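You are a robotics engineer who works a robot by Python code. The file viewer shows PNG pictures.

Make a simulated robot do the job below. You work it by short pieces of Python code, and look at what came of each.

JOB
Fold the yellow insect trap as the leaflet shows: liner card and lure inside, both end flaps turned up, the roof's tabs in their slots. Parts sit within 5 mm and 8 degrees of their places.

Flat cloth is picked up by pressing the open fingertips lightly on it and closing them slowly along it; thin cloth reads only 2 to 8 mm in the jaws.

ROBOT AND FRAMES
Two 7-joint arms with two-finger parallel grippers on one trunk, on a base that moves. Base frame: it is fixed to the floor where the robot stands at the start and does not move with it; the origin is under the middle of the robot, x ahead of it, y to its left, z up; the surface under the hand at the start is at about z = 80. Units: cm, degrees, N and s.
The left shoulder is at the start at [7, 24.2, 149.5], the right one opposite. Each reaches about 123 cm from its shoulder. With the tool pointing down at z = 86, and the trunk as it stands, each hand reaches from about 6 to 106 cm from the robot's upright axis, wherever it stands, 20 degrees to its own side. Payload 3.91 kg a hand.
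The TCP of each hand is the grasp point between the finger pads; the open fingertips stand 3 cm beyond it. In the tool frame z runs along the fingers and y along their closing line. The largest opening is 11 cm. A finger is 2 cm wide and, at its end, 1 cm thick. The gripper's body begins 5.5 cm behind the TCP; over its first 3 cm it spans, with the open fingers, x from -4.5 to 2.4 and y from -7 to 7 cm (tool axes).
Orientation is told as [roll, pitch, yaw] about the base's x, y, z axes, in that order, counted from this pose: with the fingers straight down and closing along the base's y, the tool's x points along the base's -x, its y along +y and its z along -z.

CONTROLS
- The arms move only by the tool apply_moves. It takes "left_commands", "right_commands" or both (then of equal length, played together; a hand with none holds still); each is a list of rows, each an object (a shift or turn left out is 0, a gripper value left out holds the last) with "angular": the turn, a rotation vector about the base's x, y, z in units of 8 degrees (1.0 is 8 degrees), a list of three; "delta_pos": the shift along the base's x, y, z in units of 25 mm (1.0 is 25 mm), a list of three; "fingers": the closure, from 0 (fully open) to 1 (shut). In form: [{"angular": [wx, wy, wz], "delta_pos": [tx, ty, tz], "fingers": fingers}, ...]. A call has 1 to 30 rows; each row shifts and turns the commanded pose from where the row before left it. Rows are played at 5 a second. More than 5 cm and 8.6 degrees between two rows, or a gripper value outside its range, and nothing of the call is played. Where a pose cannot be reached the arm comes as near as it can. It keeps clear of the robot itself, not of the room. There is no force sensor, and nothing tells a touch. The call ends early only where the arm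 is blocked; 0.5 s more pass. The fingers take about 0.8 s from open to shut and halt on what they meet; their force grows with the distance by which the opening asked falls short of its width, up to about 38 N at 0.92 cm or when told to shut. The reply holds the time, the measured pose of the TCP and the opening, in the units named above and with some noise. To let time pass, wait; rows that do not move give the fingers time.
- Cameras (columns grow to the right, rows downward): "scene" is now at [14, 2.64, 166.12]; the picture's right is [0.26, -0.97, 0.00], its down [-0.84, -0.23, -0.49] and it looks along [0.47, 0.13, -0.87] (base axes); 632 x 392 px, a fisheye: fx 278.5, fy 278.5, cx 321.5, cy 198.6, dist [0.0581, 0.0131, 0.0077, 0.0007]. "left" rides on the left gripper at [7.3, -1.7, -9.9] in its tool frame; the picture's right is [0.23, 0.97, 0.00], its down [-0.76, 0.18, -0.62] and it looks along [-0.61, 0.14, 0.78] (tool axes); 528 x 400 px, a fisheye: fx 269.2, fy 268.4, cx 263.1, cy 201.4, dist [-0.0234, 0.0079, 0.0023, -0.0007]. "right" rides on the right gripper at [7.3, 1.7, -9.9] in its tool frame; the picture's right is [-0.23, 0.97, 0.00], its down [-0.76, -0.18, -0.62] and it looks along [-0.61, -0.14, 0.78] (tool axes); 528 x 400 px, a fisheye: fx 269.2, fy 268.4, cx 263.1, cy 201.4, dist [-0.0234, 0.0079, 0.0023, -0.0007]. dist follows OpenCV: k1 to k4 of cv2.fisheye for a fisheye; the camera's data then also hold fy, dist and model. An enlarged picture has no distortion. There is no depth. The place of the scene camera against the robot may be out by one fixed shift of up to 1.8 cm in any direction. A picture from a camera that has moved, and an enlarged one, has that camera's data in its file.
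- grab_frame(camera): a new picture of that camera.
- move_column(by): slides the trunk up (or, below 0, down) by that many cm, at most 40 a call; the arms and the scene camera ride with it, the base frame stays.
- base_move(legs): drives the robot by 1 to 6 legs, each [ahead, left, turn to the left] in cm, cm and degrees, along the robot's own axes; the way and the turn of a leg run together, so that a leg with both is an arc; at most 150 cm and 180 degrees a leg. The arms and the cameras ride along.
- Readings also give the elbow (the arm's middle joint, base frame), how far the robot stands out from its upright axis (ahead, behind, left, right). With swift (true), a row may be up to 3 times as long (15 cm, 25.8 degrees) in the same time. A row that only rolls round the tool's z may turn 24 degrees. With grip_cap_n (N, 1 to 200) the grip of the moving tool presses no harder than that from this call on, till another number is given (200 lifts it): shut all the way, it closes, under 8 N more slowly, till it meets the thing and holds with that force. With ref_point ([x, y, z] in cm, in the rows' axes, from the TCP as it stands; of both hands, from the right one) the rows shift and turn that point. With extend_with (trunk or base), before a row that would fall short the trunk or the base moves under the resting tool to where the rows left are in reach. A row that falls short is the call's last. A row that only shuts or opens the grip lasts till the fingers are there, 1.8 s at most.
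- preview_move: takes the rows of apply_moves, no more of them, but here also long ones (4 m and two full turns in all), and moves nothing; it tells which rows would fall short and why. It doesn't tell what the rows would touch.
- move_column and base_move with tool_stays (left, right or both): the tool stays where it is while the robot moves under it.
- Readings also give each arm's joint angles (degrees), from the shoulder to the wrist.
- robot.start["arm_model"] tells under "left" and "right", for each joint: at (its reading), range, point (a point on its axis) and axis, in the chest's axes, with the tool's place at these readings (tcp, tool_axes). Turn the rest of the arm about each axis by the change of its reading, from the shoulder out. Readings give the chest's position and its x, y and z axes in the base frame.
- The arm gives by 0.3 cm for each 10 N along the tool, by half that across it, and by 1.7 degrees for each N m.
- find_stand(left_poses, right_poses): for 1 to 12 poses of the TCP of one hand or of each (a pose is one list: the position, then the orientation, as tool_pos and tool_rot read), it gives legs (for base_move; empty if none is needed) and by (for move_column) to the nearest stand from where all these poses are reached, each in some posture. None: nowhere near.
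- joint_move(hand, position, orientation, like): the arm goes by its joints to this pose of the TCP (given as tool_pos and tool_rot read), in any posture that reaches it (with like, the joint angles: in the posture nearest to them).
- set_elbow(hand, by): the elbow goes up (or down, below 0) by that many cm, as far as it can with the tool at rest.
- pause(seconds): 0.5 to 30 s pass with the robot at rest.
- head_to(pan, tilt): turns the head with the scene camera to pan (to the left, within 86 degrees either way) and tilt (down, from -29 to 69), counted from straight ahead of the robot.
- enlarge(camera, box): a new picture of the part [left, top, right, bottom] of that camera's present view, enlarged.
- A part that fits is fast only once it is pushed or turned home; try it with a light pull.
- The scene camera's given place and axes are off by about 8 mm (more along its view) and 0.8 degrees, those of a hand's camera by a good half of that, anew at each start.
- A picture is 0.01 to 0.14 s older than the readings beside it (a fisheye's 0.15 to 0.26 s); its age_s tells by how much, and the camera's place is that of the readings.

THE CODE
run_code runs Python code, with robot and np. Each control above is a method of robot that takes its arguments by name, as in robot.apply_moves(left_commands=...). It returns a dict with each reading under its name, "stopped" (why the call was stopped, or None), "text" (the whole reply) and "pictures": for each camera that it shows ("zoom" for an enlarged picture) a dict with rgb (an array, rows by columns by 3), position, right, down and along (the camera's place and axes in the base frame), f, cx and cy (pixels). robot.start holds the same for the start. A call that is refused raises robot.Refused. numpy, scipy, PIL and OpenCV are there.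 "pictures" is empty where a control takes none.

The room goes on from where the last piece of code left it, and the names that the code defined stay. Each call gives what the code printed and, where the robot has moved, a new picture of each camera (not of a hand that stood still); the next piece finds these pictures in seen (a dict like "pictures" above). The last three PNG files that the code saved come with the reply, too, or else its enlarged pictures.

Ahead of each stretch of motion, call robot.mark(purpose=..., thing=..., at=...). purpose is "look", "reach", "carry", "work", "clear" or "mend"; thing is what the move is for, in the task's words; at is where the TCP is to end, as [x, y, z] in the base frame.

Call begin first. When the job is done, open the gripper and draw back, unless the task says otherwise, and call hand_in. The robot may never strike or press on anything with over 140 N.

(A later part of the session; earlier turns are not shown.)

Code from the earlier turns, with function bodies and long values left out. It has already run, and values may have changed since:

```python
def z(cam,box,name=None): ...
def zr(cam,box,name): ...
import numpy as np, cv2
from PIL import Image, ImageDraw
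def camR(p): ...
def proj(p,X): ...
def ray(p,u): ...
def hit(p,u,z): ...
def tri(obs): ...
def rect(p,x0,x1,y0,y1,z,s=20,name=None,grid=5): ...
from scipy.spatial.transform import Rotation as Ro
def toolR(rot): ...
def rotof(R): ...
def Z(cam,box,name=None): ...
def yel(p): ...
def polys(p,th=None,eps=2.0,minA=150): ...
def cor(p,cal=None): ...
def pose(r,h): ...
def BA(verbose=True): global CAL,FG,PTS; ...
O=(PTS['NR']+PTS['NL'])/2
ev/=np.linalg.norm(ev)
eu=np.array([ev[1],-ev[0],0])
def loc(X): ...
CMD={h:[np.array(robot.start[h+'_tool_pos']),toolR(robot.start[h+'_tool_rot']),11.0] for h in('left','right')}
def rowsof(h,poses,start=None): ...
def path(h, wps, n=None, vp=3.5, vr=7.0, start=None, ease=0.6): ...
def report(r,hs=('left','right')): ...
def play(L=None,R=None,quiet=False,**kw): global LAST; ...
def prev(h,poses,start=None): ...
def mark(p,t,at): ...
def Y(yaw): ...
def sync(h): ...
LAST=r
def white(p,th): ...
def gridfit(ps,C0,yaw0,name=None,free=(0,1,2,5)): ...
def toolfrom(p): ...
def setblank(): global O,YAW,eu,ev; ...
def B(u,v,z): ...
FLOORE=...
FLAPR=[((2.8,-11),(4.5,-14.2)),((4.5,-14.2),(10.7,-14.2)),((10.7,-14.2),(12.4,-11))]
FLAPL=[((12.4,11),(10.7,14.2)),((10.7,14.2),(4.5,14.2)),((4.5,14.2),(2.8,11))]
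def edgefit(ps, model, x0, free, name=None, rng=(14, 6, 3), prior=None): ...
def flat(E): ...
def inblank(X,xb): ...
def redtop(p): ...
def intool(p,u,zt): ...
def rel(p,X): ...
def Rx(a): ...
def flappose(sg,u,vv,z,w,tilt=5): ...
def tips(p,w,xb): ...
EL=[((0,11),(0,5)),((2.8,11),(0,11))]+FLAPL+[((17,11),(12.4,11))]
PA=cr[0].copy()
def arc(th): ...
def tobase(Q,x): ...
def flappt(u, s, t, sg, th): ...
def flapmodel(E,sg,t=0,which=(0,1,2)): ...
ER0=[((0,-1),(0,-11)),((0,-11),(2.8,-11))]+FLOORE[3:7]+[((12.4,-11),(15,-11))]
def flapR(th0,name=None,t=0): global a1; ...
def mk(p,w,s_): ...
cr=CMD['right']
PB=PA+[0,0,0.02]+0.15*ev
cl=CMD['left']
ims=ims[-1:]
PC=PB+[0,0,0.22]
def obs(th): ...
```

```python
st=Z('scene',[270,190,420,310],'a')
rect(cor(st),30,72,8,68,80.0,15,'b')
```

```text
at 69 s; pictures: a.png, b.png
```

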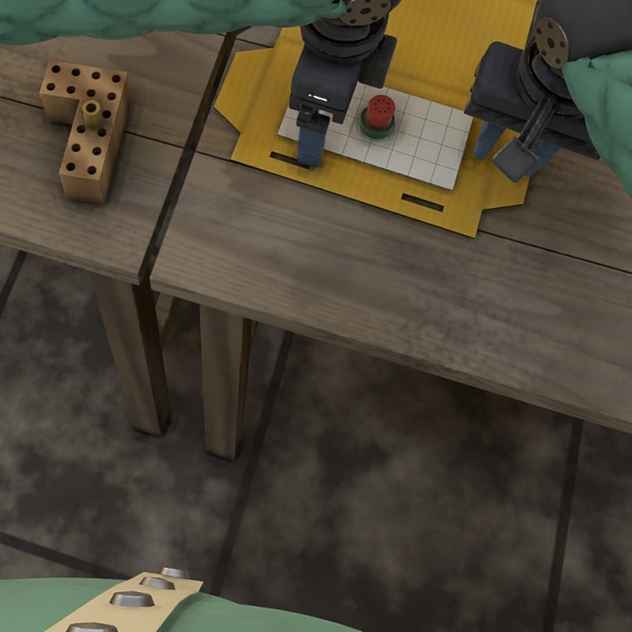

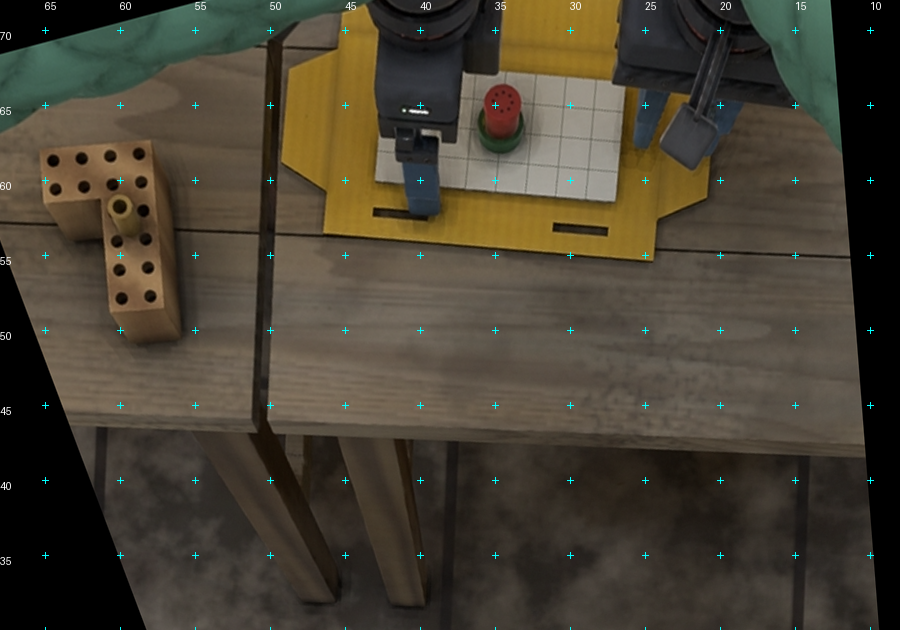

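```python
cl=CMD['left']; cr=CMD['right']; PH=cl[0].copy(); PH[2]=82.85
mark('carry','trap blank (flaps over the table edge)',[42.8,39.1,83.3])
pl=[[PH,cl[1],cl[2]]]+path('left',[(PH-3*eu,None,None)],n=4,start=[PH,cl[1],cl[2]])
pr=path('right',[(cr[0]+[-2.5,-1.5,2.5],Rx(6)@cr[1],5)],n=5)
r=play(L=pl,R=pr)
a2=Z('left',[100,0,420,280]); xl,*o=edgefit([a2],flat(EL),[52.4,35.9,80.3,YAW],range(4),'a'); print(xl,o,tips(a2,9.4,xl))
x,_=gridfit([a2],[59.9,35.1,80.6],90+YAW,free=range(6)); print(x,inblank(x,xl))
```

```text
left [60.59 39.59 83.33] [  0.   -0.3 -94.7] w 9.31 | err [ 0.14 -0.    0.48] [-0.3   0.02  0.06] j [ 40.  32. -78. 100.  46. -80. -28.] elb [ 38.  84. 113.]
right [59.77 21.85 86.9 ] [10.6 -0.1 -4.7] w 5.04 | err [0.16 0.22 0.1 ] [-0.41 -0.07  0.06] j [  9.  24. -33. 107.  33. -93.  43.] elb [ 18. -10. 100.]
t 71.7 stopped None
numpy/_core/fromnumeric.py:3860: RuntimeWarning: Mean of empty slice.
  return _methods._mean(a, axis=axis, dtype=dtype,
numpy/_core/_methods.py:144: RuntimeWarning: invalid value encountered in scalar divide
  ret = ret.dtype.type(ret / rcount)
[170.46  25.78  79.92  -1.74] [nan, 0] [array([-114.93,   10.75,    0.37]), array([-105.54,   10.26,    0.38])]
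[61.07 34.83 80.48  0.18  0.08 -0.49] [-109.62    5.72    0.55]
at 72 s; pictures: scene, right, left, a.png
```

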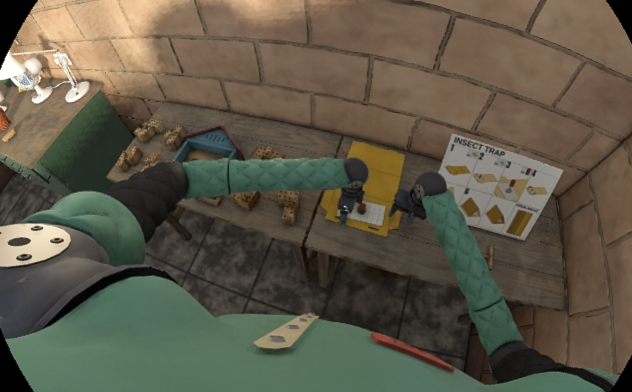

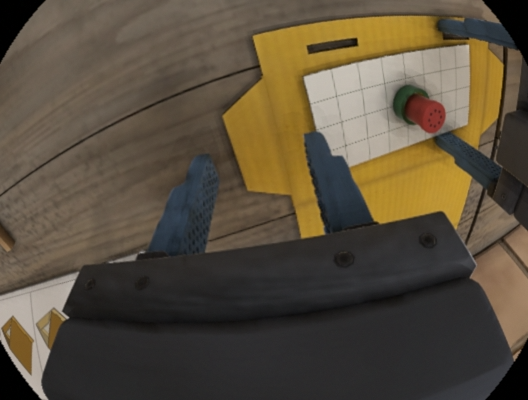

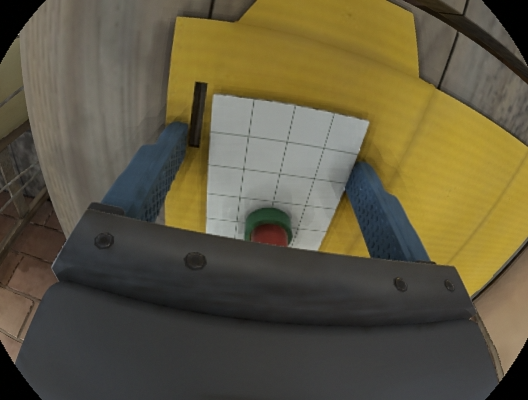

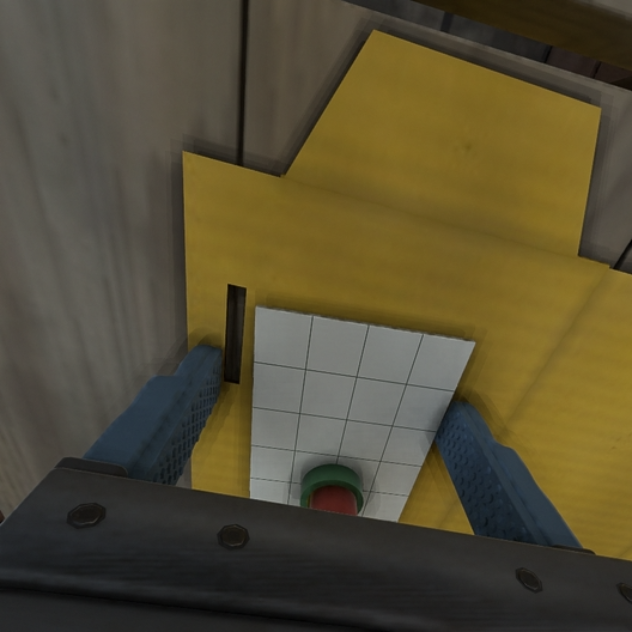

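```python
s5=Z('scene',[315,135,425,245],'a'); a1=Z('right',[200,0,500,250])
for P in polys(s5,minA=1500,eps=3): print([hit(cor(s5),u,80.3)[:2].round(1).tolist() for u in P])
for u in [(183,151),(284,175),(375,29),(601,107)]: print(hit(cor(a2),np.array(u)*528/632,80.3))
```

```text
[[65.6, 48.8], [59.5, 49.2], [57.6, 46.2], [54.8, 46.3], [54.5, 41.0], [55.7, 41.3], [55.9, 43.1], [56.3, 43.2], [56.6, 43.1], [56.6, 41.4], [56.8, 42.5], [57.1, 42.7], [59.3, 42.7], [59.6, 43.0], [62.6, 43.4], [66.2, 43.1], [67.8, 44.0], [67.8, 44.2]]
[[91.6, 43.9], [82.2, 44.6], [83.7, 41.4], [82.8, 38.2], [80.6, 36.0], [77.9, 34.9], [75.2, 34.7], [72.6, 35.4], [71.6, 36.0], [69.5, 36.0], [69.3, 34.6], [65.1, 34.8], [65.1, 26.7], [64.8, 26.5], [57.2, 26.4], [56.7, 26.7], [56.8, 37.7], [56.4, 38.8], [54.9, 38.5], [54.4, 38.9], [53.4, 24.4], [56.2, 24.3], [57.7, 21.1], [57.9, 21.0], [63.8, 20.6], [64.6, 21.9], [60.9, 24.1], [61.1, 25.0], [61.5, 25.3], [63.2, 25.1], [64.1, 24.6], [66.3, 24.3], [67.5, 23.8], [67.9, 24.3], [69.3, 23.6], [69.6, 24.1], [70.4, 24.0], [72.0, 23.2], [90.4, 22.1], [90.6, 25.1], [91.0, 25.7], [91.1, 28.4], [90.8, 28.8], [91.3, 37.1], [91.8, 37.7]]
[55.07 46.62 80.3 ]
[57.85 46.52 80.3 ]
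[59.77 49.52 80.3 ]
[65.87 49.11 80.3 ]
at 72 s; pictures: a.png
```

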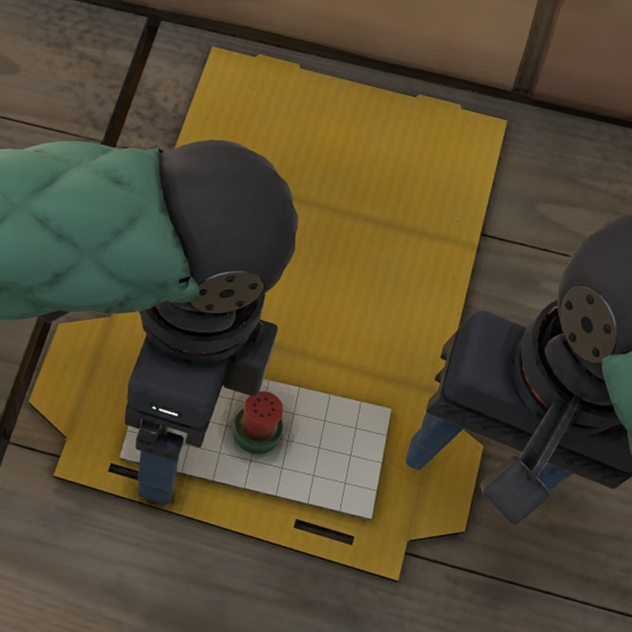

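```python
xs,*o=edgefit([s5],flat(FLOORE[:7]+FLAPR[:1]+FLAPL[1:]+[((25,-11),(37,-11)),((37,11),(30,11))]),[54.1,35.35,80.3,-3.6],range(4)); x2,_=gridfit([s5],[61.1,34.7,xs[2]+.3],89.5,free=(0,1,5)); print(xs,o,x2,inblank(x2,xs))
xl,*o=edgefit([a2],flat(EL),[54.3,35.6,80.3,-3.6],range(4),'a'); print(xl,o,tips(a2,9.31,xl))
x,_=gridfit([a2],[61.1,34.9,80.6],89.5,free=range(6)); print(x,inblank(x,xl))
```

```text
[54.13 35.4  80.19 -3.74] [0.11, 162] [60.93 34.59 80.49  0.    0.   -0.35] [ 6.84 -0.37  0.3 ]
[54.28 35.66 80.23 -3.83] [0.04, 57] [array([1.38, 4.46, 0.06]), array([10.69,  4.31,  0.08])]
[61.07 34.83 80.48  0.17  0.09 -0.49] [ 6.83 -0.38  0.25]
at 72 s; pictures: a.png
```

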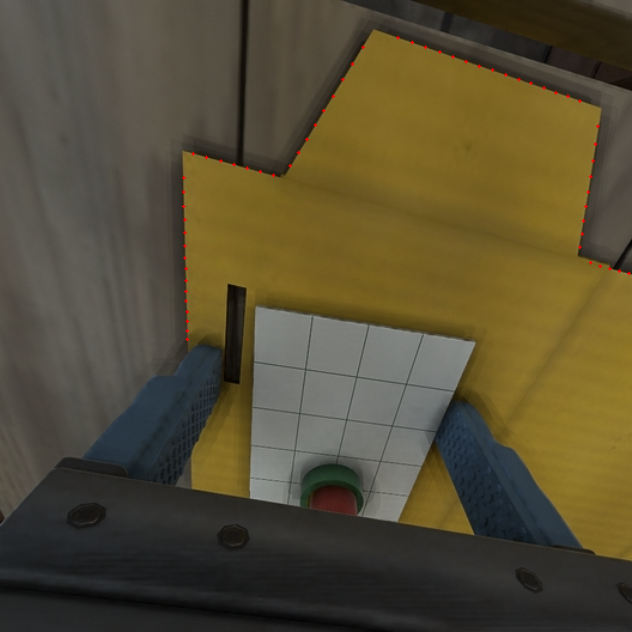

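```python
def setO(x,y,yaw):
    global O,ev,eu,YAW
    O=np.array([x,y,80.3]); YAW=yaw; eu=np.array([np.cos(np.radians(YAW)),np.sin(np.radians(YAW)),0]); ev=np.array([-eu[1],eu[0],0])
setO(54.2,35.5,-3.78)
cl=CMD['left']; cr=CMD['right']
pl=path('left',[(cl[0]+0.3*eu+[0,0,2.0],None,9.3),(B(11,10,85.5),Y(YAW-90),2),(B(13.8,12.8,84.8),None,0),(B(13.8,12.8,82.98),None,0)],n=10)
pr=path('right',[(B(12.5,-13,86),Y(YAW),0.5),(B(13.7,-13,84.6),None,0),(B(13.7,-13,82.98),None,0)],n=10)
mark('reach','trap blank (behind the flaps)',B(13.8,12.8,83.1))
r=play(L=pl,R=pr,grip_cap_n=20)
a1=Z('right',[130,0,400,270],'a'); a2=Z('left',[130,0,400,270],'b'); s5=Z('scene',[315,135,425,245],'c')
```

```text
left [68.57 47.38 83.41] [ -0.4  -0.2 -93.8] w 4.65 | err [-0.24  0.02  0.43] [-0.17  0.41 -0.02] j [ 43.  35. -76.  92.  51. -77. -37.] elb [ 39.  86. 116.]
right [67.04 21.69 83.07] [-0.3 -0.1 -3.8] w 0.0 | err [0.03 0.06 0.09] [-0.31 -0.08 -0.02] j [ 18.  20. -38.  94.  26. -95.  41.] elb [ 25.  -7. 101.]
t 74.1 stopped None
at 75 s; pictures: scene, right, left, a.png, b.png, c.png
```

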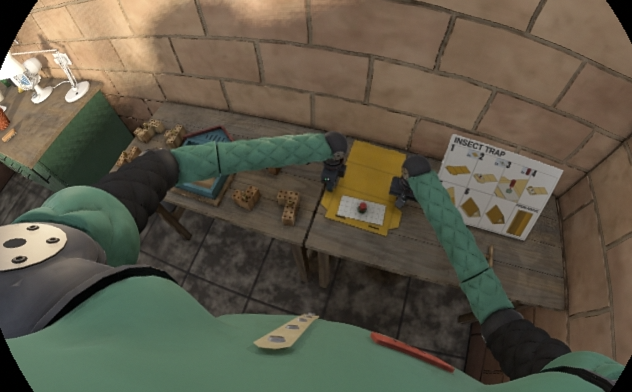

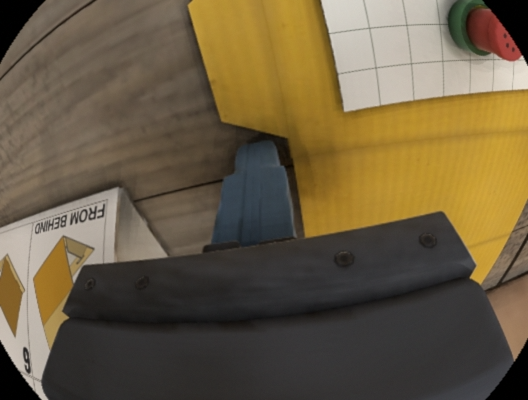

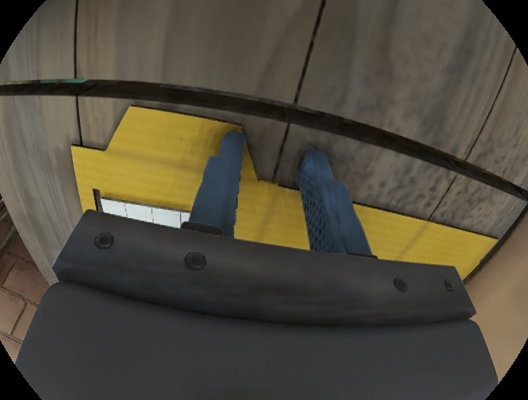

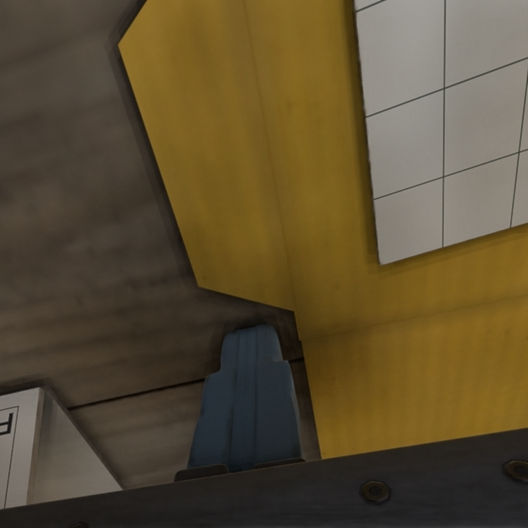

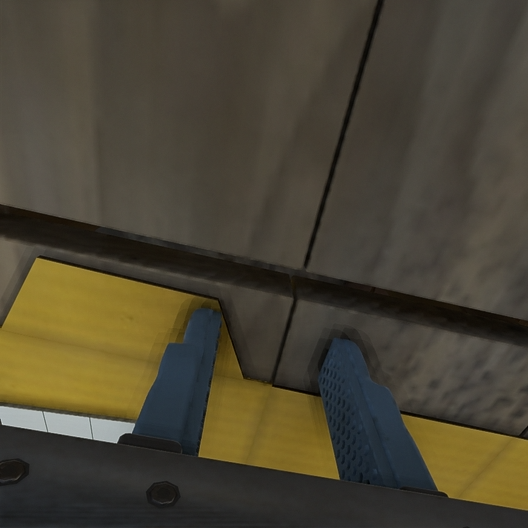

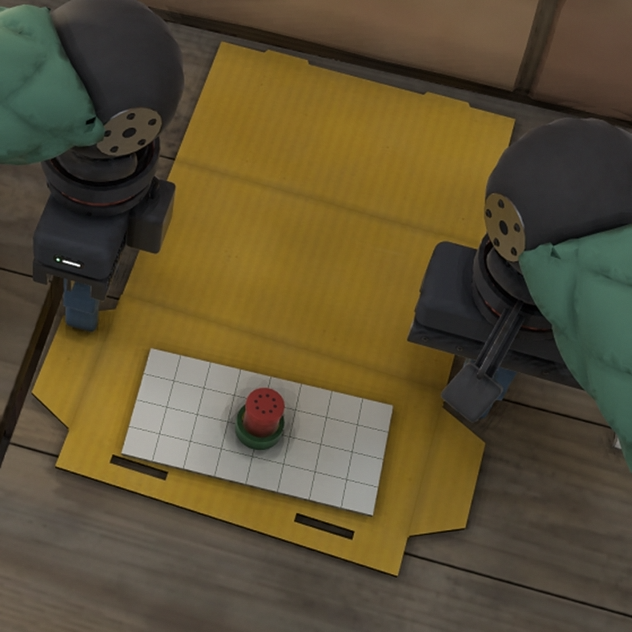

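```python
ALLF=FLOORE+FLAPR[:2]+FLAPL[1:]+[((27,-11),(37,-11)),((37,11),(27,11))]
xs,*o=edgefit([s5],flat(ALLF),[54.55,35.35,80.3,-5],range(4),'a'); x2,_=gridfit([s5],[61.3,34.5,xs[2]+.3],88.5,free=(0,1,5)); print(xs,o,x2,inblank(x2,xs))
setO(xs[0]+0.1,xs[1]+0.1,xs[3])
cl=CMD['left']; P1=B(13.9,12.8,83.9)
mark('mend','trap blank (behind the flaps)',B(13.8,12.8,83.1))
r=play(L=[[cl[0]+[0,0,0.9],cl[1],0],[P1,cl[1],0],[P1,cl[1],0],[P1+[0,0,-.5],cl[1],0],[B(13.8,12.8,82.98),cl[1],0]],grip_cap_n=200)
a2=Z('left',[130,0,400,270],'b')
```

```text
[54.61 35.52 80.23 -4.69] [0.1, 179] [61.21 34.6  80.53  0.    0.   -0.54] [ 6.65 -0.38  0.3 ]
left [69.47 47.3  83.35] [  0.1  -0.3 -93.7] w 0.02 | err [-0.04  0.05  0.37] [-0.31 -0.08  0.08] j [ 43.  35. -76.  92.  51. -77. -37.] elb [ 39.  86. 116.]
t 76.2 stopped None
at 76 s; pictures: scene, left, a.png, b.png
```

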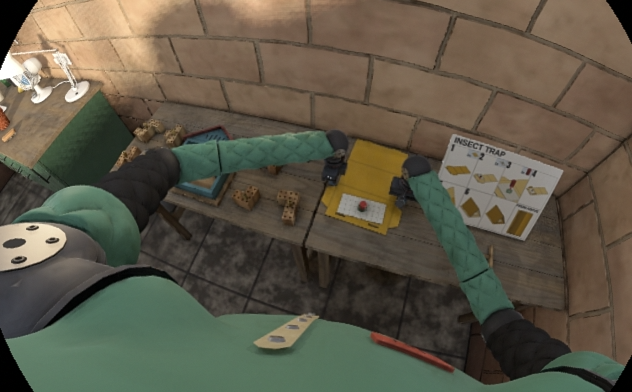

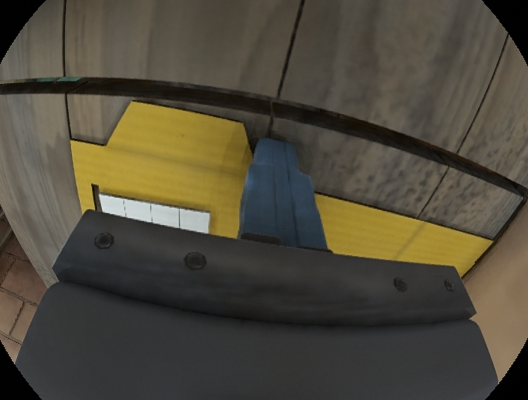

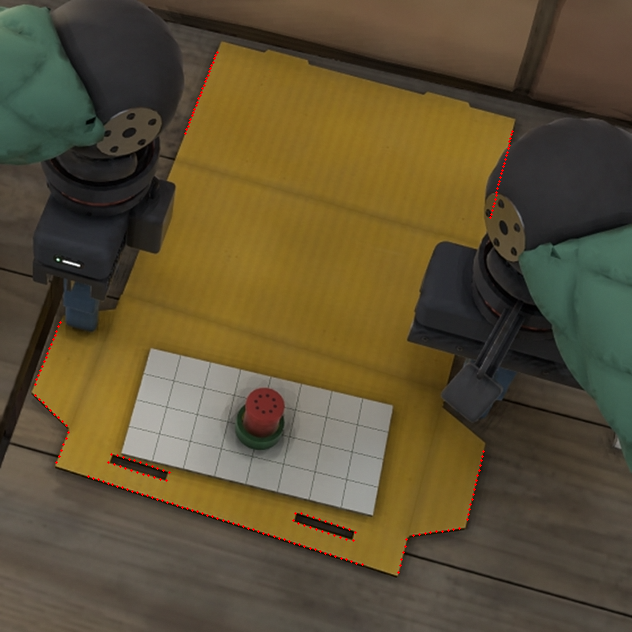

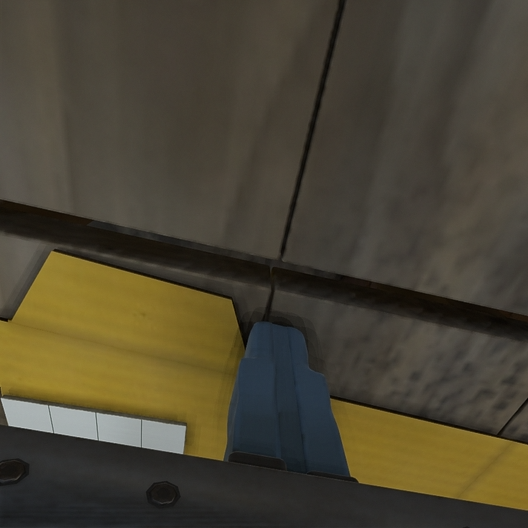

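```python
a2b=Z('left',[60,40,300,240]); a2c=Z('left',[300,130,500,330])
EL2=[((0,11),(0,8.5)),((2.8,11),(0,11))]+FLAPL[1:]+[((11.5,12.7),(10.7,14.2)),((34,11),(18.5,11))]
xl,*o=edgefit([a2,a2b],flat(EL2),[54.7,35.7,80.3,YAW],range(4),'a'); print(xl,o,tips(a2,0,xl),toolfrom(a2)[0])
a1=Z('right',[130,0,400,270]); xb,*o=edgefit([a1],flat(FLAPR[1:]+[((13,-11),(18,-11))]),[54.7,35.6,80.05,YAW],range(4),'b'); print(xb,o,tips(a1,0,xb),toolfrom(a1)[0])
```

```text
[ 102.85 -406.56 -592.88  -18.87] [nan, 0] [array([-178.41,  418.71,  673.17]), array([-178.41,  418.71,  673.17])] [69.43 47.35 83.29]
[49.11 38.57 89.31 -5.56] [nan, 0] [array([ 19.37, -15.14,  -9.44]), array([ 19.37, -15.14,  -9.44])] [66.93 21.65 82.87]
at 76 s; pictures: a.png, b.png
```

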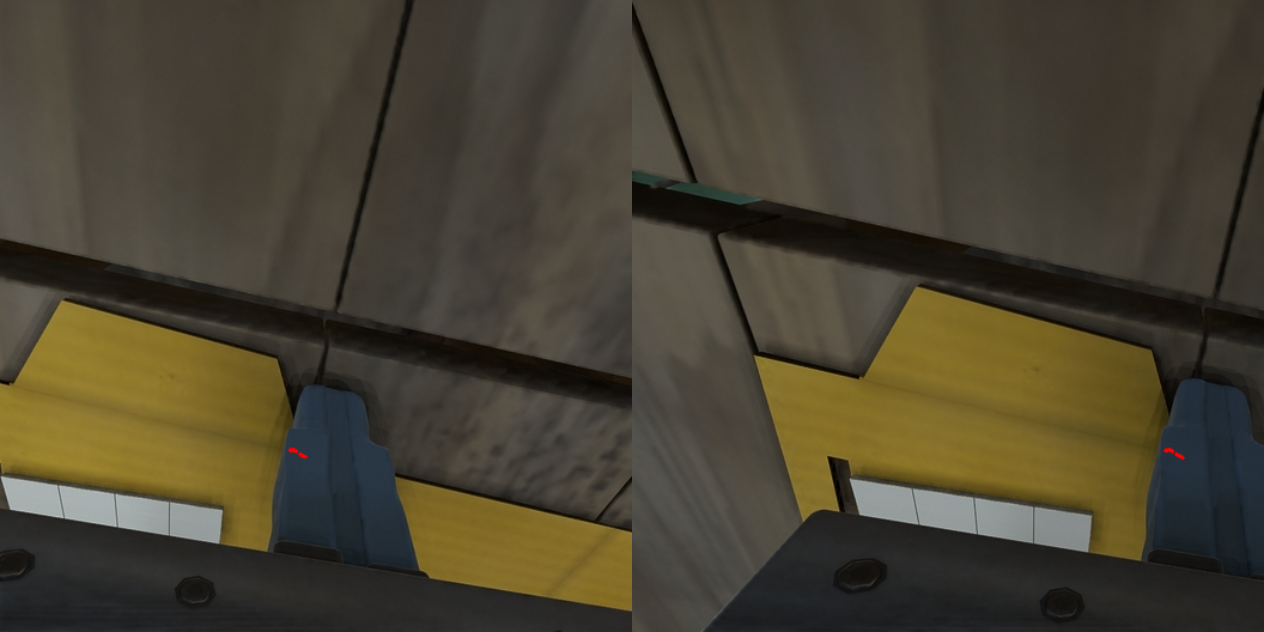

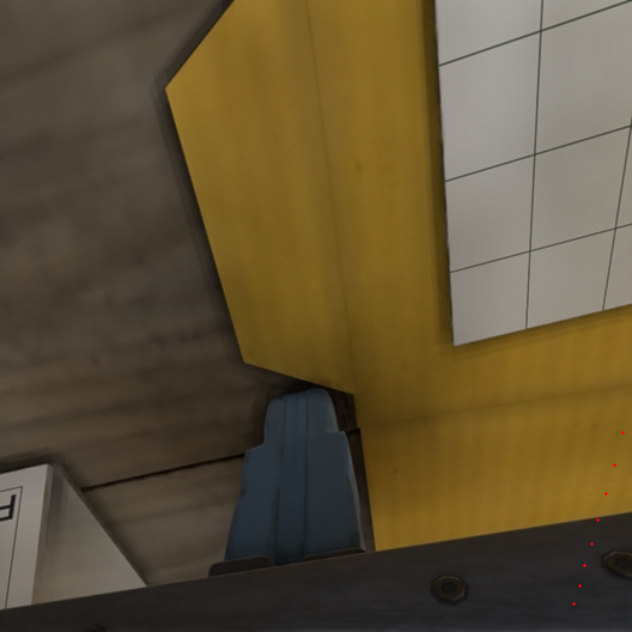

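```python
def scenefit(x0,E,box=[315,135,425,245],name=None,free=range(4)):
    global s5
    s5=Z('scene',box); x=np.array(x0,float)
    x,*o=edgefit([s5],flat(E),x,(0,1,3),rng=(25,14,8)); x,*o=edgefit([s5],flat(E),x,free,name,rng=(6,3)); return x,o
xs,o=scenefit([*O,YAW],ALLF,name='a'); print(xs,o)
x2,_=gridfit([s5],tobase([6.6,-.4,.3],xs),88.5,free=(0,1,5)); print(x2,inblank(x2,xs))
xl,*o=edgefit([a2,a2b],flat(EL2),xs+[0.1,0.25,0,0],(0,1,3));xl,*o=edgefit([a2,a2b],flat(EL2),xl,range(4),'b',rng=(5,3)); print(xl,o,tips(a2,0,xl),toolfrom(a2)[0])
print(inblank(np.array(LAST['left_tool_pos']),xs),inblank(np.array(LAST['right_tool_pos']),xs))
```

```text
[55.32 35.78 80.24 -6.29] [0.1, 181]
[61.87 34.67 80.54  0.    0.   -2.16] [ 6.64 -0.38  0.3 ]
[55.38 36.06 80.06 -6.22] [0.07, 85] [array([12.75, 12.74,  0.22]), array([12.75, 12.74,  0.22])] [69.43 47.35 83.29]
[12.81 13.    3.11] [ 13.19 -12.72   2.82]
at 76 s; pictures: a.png, b.png
```

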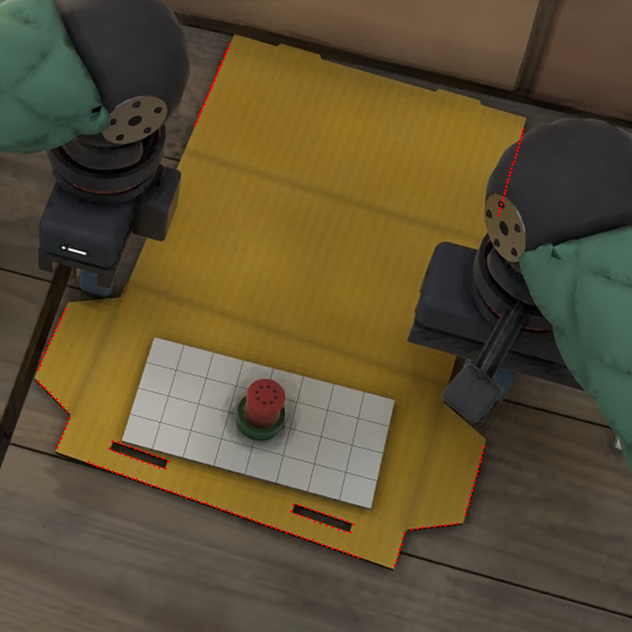

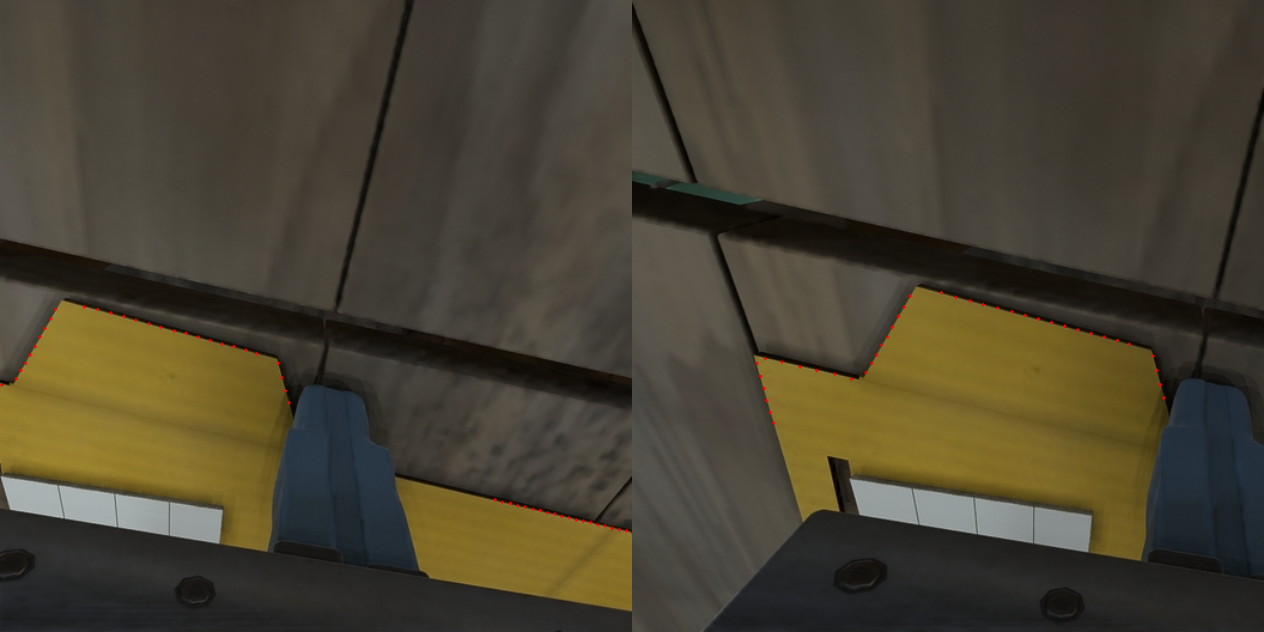

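```python
setO(55.38,35.85,-6.27)
cl=CMD['left']; P1=B(13.7,12.8,83.8)
r=play(L=[[cl[0]+[0,0,0.8],cl[1],0],[cl[0]+[0,0,0.9],cl[1],0],[P1,cl[1],0],[P1+[0,0,-.4],cl[1],0],[B(13.7,12.8,82.95),cl[1],0]])
xs,o=scenefit([*O,YAW],ALLF); print(xs,o)
a2=Z('left',[130,0,400,270]);a2b=Z('left',[60,40,300,240])
xl,*o=edgefit([a2,a2b],flat(EL2),xs+[0.1,0.25,0,0],(0,1,3));xl,*o=edgefit([a2,a2b],flat(EL2),xl,range(4),'b',rng=(5,3)); print(xl,o,tips(a2,0,xl),toolfrom(a2)[0])
```

```text
left [70.18 47.15 82.92] [  0.1  -0.3 -93.7] w 0.02 | err [-0.22  0.07 -0.03] [-0.31 -0.08  0.08] j [ 44.  34. -76.  90.  52. -76. -38.] elb [ 40.  85. 116.]
t 77.6 stopped None
[55.31 35.78 80.22 -6.24] [0.11, 181]
[55.38 36.11 80.02 -6.22] [0.1, 84] [array([13.55, 12.68, -0.01]), array([13.55, 12.68, -0.01])] [70.22 47.26 83.  ]
at 78 s; pictures: scene, left, b.png
```

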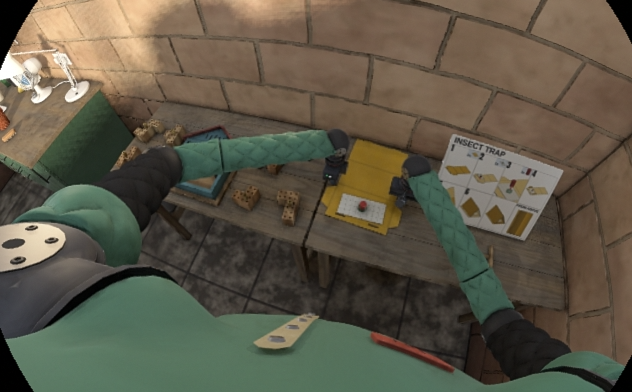

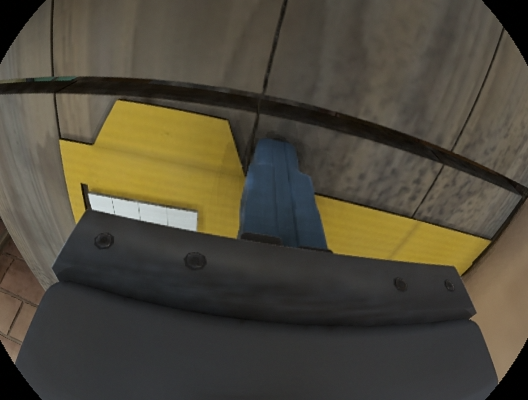

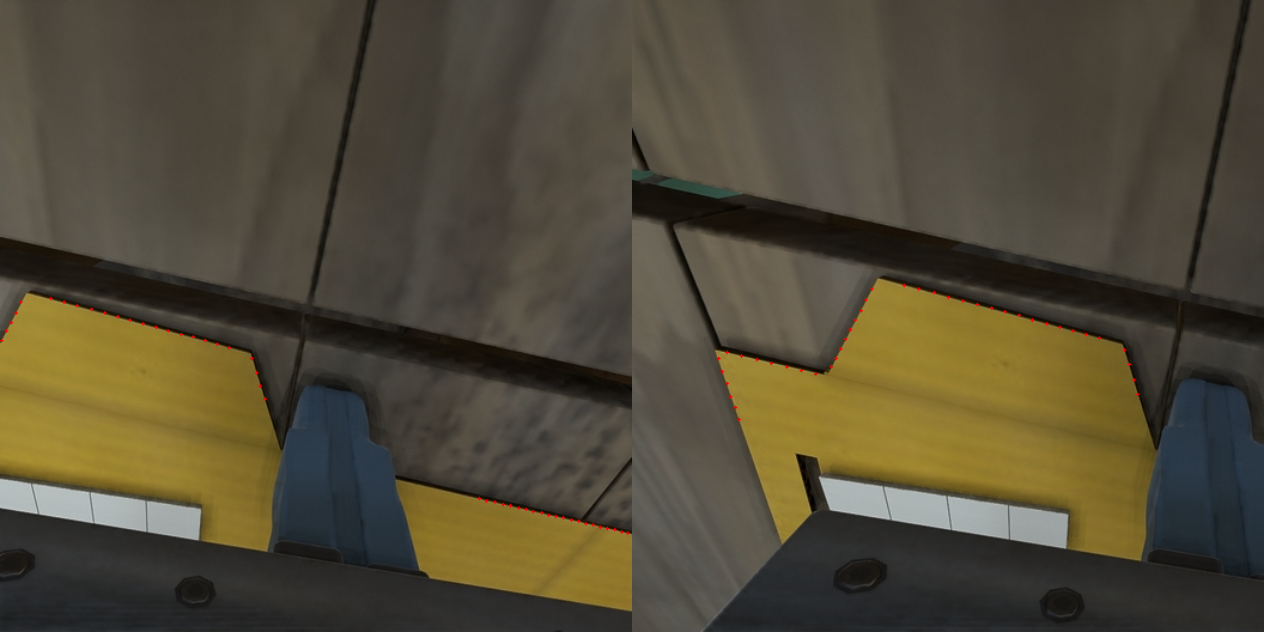

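```python
cl=CMD['left']; cr=CMD['right']
setO(35.0,35.0,-2.3)
tl=B(13.15,12.75,cl[0][2]+0.05); tr=B(13.0,-12.8,cr[0][2]+0.03)
pl=path('left',[(tl,Y(YAW-90),0)],n=13); pr=path('right',[(tr,Y(YAW),0)],n=13)
print(robot.preview_move(left_commands=rowsof('left',pl),right_commands=rowsof('right',pr))['text'])
mark('carry','trap blank (flaps over the table edge)',tl)
r=play(L=pl,R=pr)
ALLF2=FLOORE+FLAPR[:2]+FLAPL[1:]+[((27,-11),(37,-11)),((37,11),(27,11))]
xs,o=scenefit([*O,YAW],ALLF2,box=[295,175,420,300],name='a'); print(xs,o)
x2,_=gridfit([s5],tobase([6.6,-.4,.3],xs),xs[3]+94,free=(0,1,5)); print(x2,inblank(x2,xs))
```

```text
every row is in reach
left [48.49 47.27 83.03] [ -0.3  -0.4 -92.1] w 0.02 | err [-0.16  0.06  0.03] [-0.39  0.32  0.2 ] j [ 33.  43. -80. 113.  40. -79. -21.] elb [ 30.  92. 115.]
right [47.41 21.96 83.08] [ 0.   0.  -2.4] w 0.0 | err [-0.07  0.27  0.07] [ 0.   0.  -0.1] j [  2.  27. -41. 114.  21. -96.  48.] elb [ 11. -13. 100.]
t 80.7 stopped None
[34.94 35.24 80.41 -2.17] [0.16, 197]
[41.88 34.56 80.71  0.    0.    2.72] [ 6.96 -0.42  0.3 ]
at 81 s; pictures: scene, right, left, a.png
```

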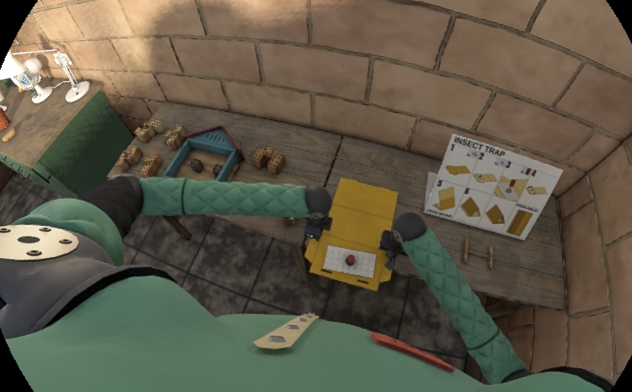

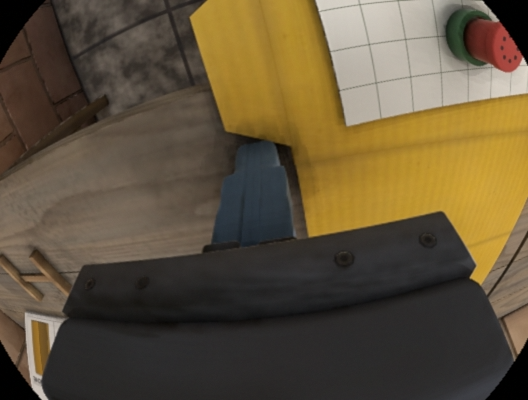

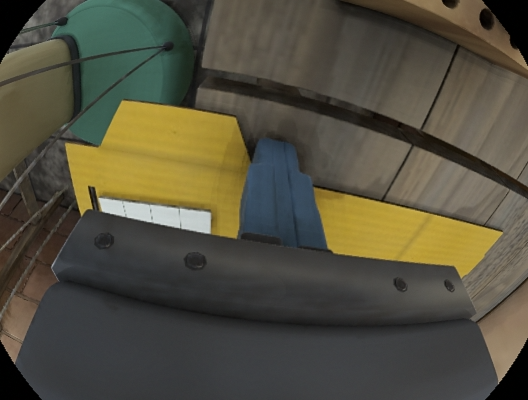

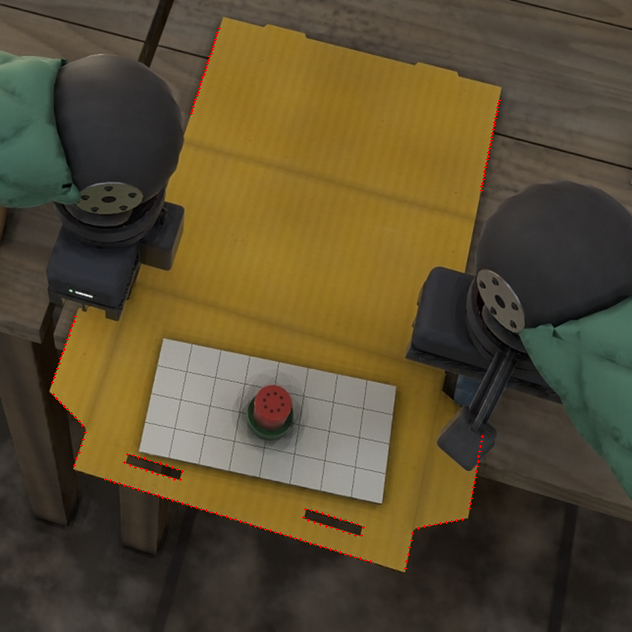

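```python
setO(35.0,35.3,-2.17)
cl=CMD['left']; cr=CMD['right']
LC=B(6.96,-0.42,83.45)
pl=path('left',[(cl[0]+0.3*eu+[0,0,1.2],None,0),(B(9.5,11,85.8),None,6),(B(7.2,6,85.8),Y(YAW-87),9.6),(LC+[0,0,1.5],Y(YAW-85.2),9.6),(LC+[0,0,0.7],None,9.6)],n=14)
f1=flappose(-1,5.9,15.0,81.5,4.5,38); f2=flappose(-1,5.9,14.9,79.0,4.5,40)
pr=path('right',[(cr[0]+0.3*eu+[0,0,1.2],None,0),(B(9.5,-14.5,86),Rx(20)@Y(YAW),3),f1,f2],n=14)
print(len(pl),len(pr),robot.preview_move(left_commands=rowsof('left',pl),right_commands=rowsof('right',pr))['text'])
mark('mend','liner card',LC)
r=play(L=pl,R=pr)
a1=Z('right',[130,0,400,270],'a'); a2=Z('left',[100,0,420,280],'b'); s5=Z('scene',[295,215,420,310],'c')
```

```text
14 14 every row is in reach
left [41.93 34.57 84.28] [ -0.1   0.  -87.2] w 9.6 | err [-0.01 -0.05  0.13] [-0.    0.1   0.17] j [ 30.  32. -82. 115.  34. -88.  -6.] elb [ 32.  83. 108.]
right [40.47 20.07 82.78] [40.  -0.4 -2. ] w 4.47 | err [0.15 0.09 0.04] [-0.01 -0.4   0.17] j [-15.  35. -27. 116.  57. -63.  28.] elb [ -2. -20. 105.]
t 84.8 stopped None
at 85 s; pictures: scene, right, left, a.png, b.png, c.png
```

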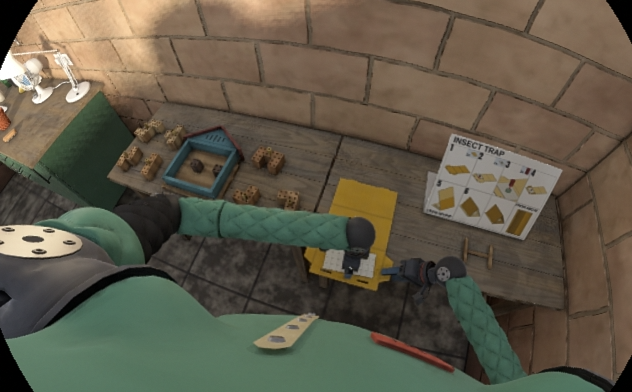

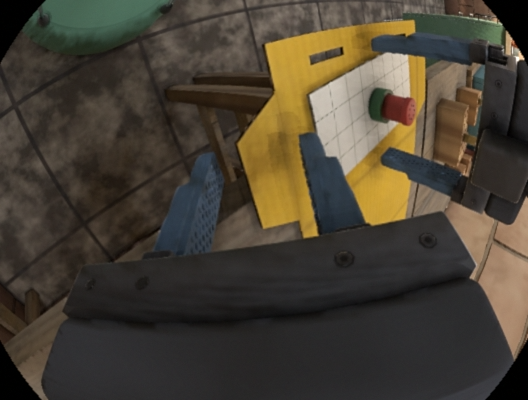

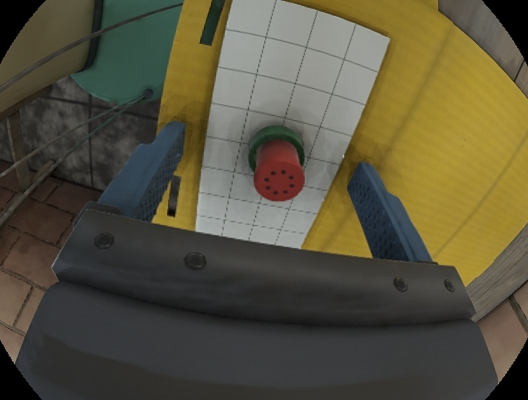

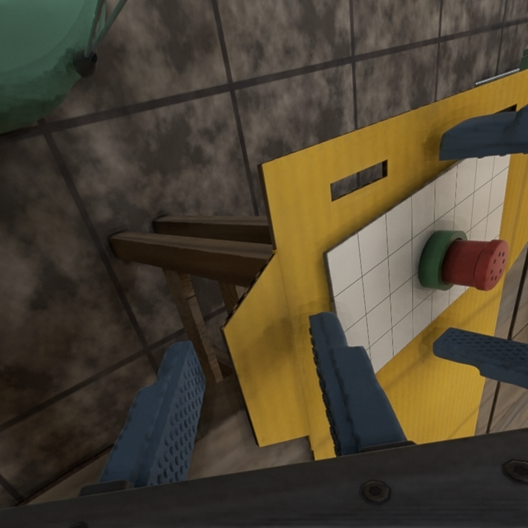

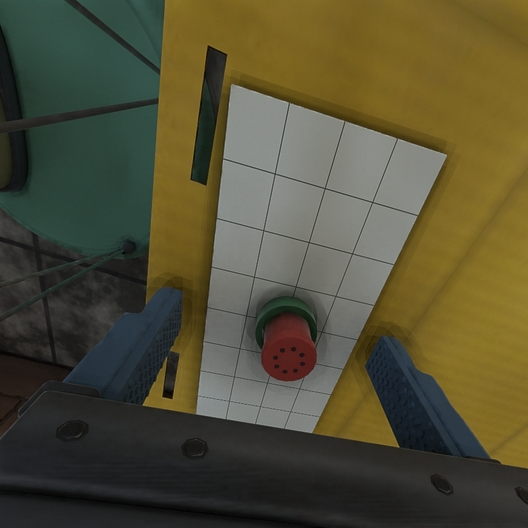

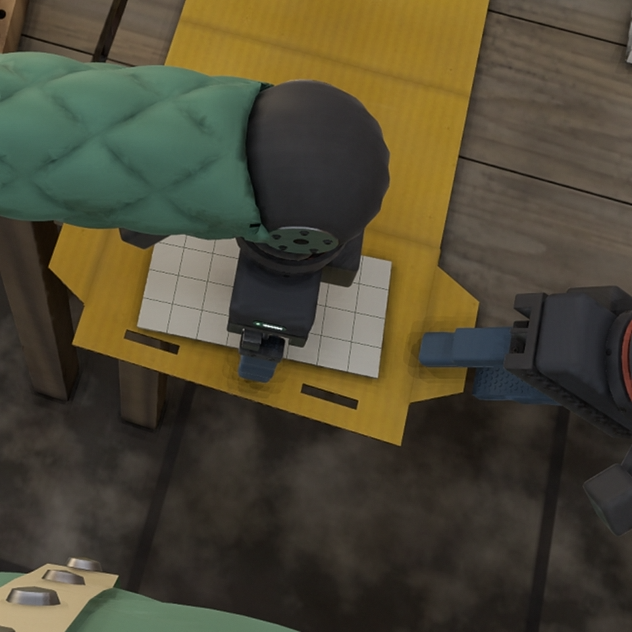

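```python
def liner(p,xb,guess=(7.6,0,0)):
    x,_=gridfit([p],tobase([guess[0],guess[1],.3],xb),xb[3]+90+guess[2],free=range(6)); return x,np.r_[inblank(x,xb),x[5]-xb[3]]
EL3=[((0,9),(0,1.5))]+FLOORE[7:11]+FLAPL+[((0,11),(2.8,11)),((12.4,11),(18,11))]
a2b=Z('left',[100,0,480,200])
xl,*o=edgefit([a2,a2b],flat(EL3),[35.05,35.5,80.3,YAW],(0,1,3));xl,*o=edgefit([a2,a2b],flat(EL3),xl,range(4),'a',rng=(5,3)); print(xl,o,tips(a2,9.6,xl))
x,q=liner(a2,xl,(6.96,-.42,4.9)); print(x,q,rel(a2,x),rotof(toolfrom(a2)[1]))
xb,*o=edgefit([a1],flapmodel(ER0,-1),[35.15,35.4,80.1,YAW,0],(0,1,3));xb,*o=edgefit([a1],flapmodel(ER0,-1),xb,range(5),'b',rng=(5,3)); print(xb,o,tips(a1,4.47,xb))
```

```text
[35.19 35.55 80.36 -2.14] [0.19, 108] [array([ 2.07, -1.  ,  1.05]), array([11.63, -0.16,  1.05])]
[42.12 34.87 80.62  0.26  0.1   2.74] [ 6.95 -0.43  0.26  4.88] [0.15 0.11 3.79] [ -0.02   0.09 -87.13]
[35.21 35.43 80.17 -1.91  0.2 ] [0.18, 88] [array([  5.82, -15.01,  -1.29]), array([  5.81, -11.59,   1.59])]
at 85 s; pictures: a.png, b.png
```

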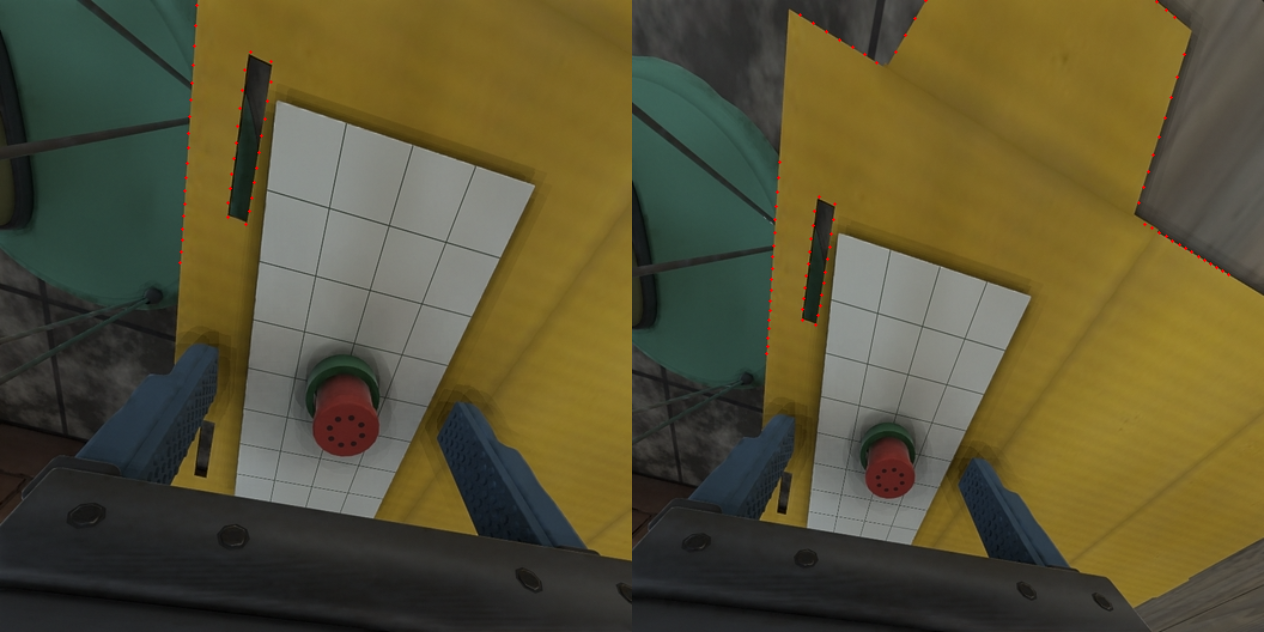

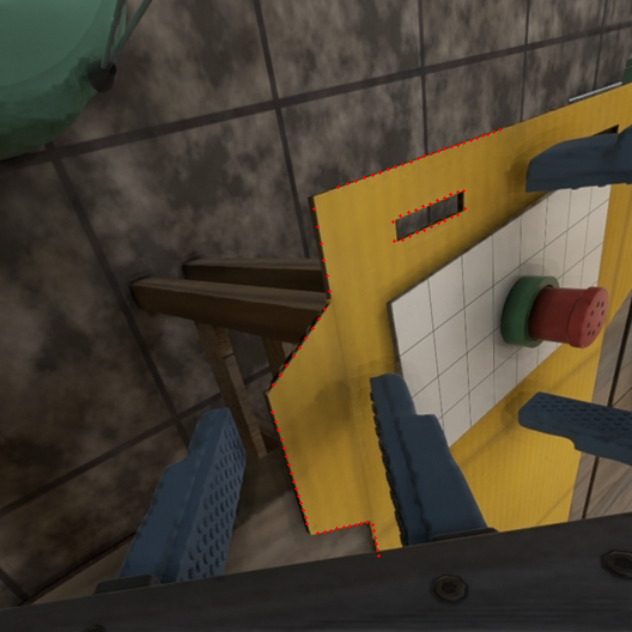

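```python
cl=CMD['left']; P1=cl[0]+cl[1]@np.array([0.15,0.11,0])+[0,0,-0.9]
r=play(L=[[P1+[0,0,.4],cl[1],9.4],[P1,cl[1],9.0],[P1,cl[1],7.2]],grip_cap_n=10)
P2=P1+0.65*eu+0.43*ev; R2=Ro.from_euler('z',-4.88,degrees=True).as_matrix()@cl[1]
r=play(L=path('left',[((P1+P2)/2+[0,0,.2],Ro.from_euler('z',-2.4,degrees=True).as_matrix()@cl[1],7.2),(P2,R2,7.2)],n=4))
def lookL(guess=(7.6,0,0),name=None,E=None):
    global a2,xl
    a2=Z('left',[100,0,420,280]); a2b=Z('left',[100,0,480,200]); E=E or EL3
    xl,*o=edgefit([a2,a2b],flat(E),xl,(0,1,3));xl,*o=edgefit([a2,a2b],flat(E),xl,range(4),name,rng=(5,3)); print(xl,o,tips(a2,LAST['left_width'],xl))
    x,q=liner(a2,xl,guess); print('liner',q,rel(a2,x))
lookL(name='a')
```

```text
left [41.96 34.83 83.2 ] [  0.   -0.3 -87.2] w 7.92 | err [-0.08  0.06 -0.05] [-0.3  -0.01  0.17] j [ 30.  32. -82. 114.  33. -87.  -7.] elb [ 31.  84. 109.]
t 87.7 stopped None
left [42.73 35.15 83.24] [ -0.2  -0.1 -92. ] w 7.93 | err [ 0.02 -0.03 -0.01] [-0.09  0.2   0.25] j [ 31.  32. -83. 114.  34. -86. -12.] elb [ 32.  84. 109.]
t 88.8 stopped None
[35.14 35.68 80.31 -2.6 ] [0.19, 108] [array([ 3.57, -0.02,  0.12]), array([11.5 ,  0.06,  0.1 ])]
liner [ 7.47 -0.03  0.3   0.37] [-0.05 -0.06  2.81]
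at 89 s; pictures: scene, left, a.png
```

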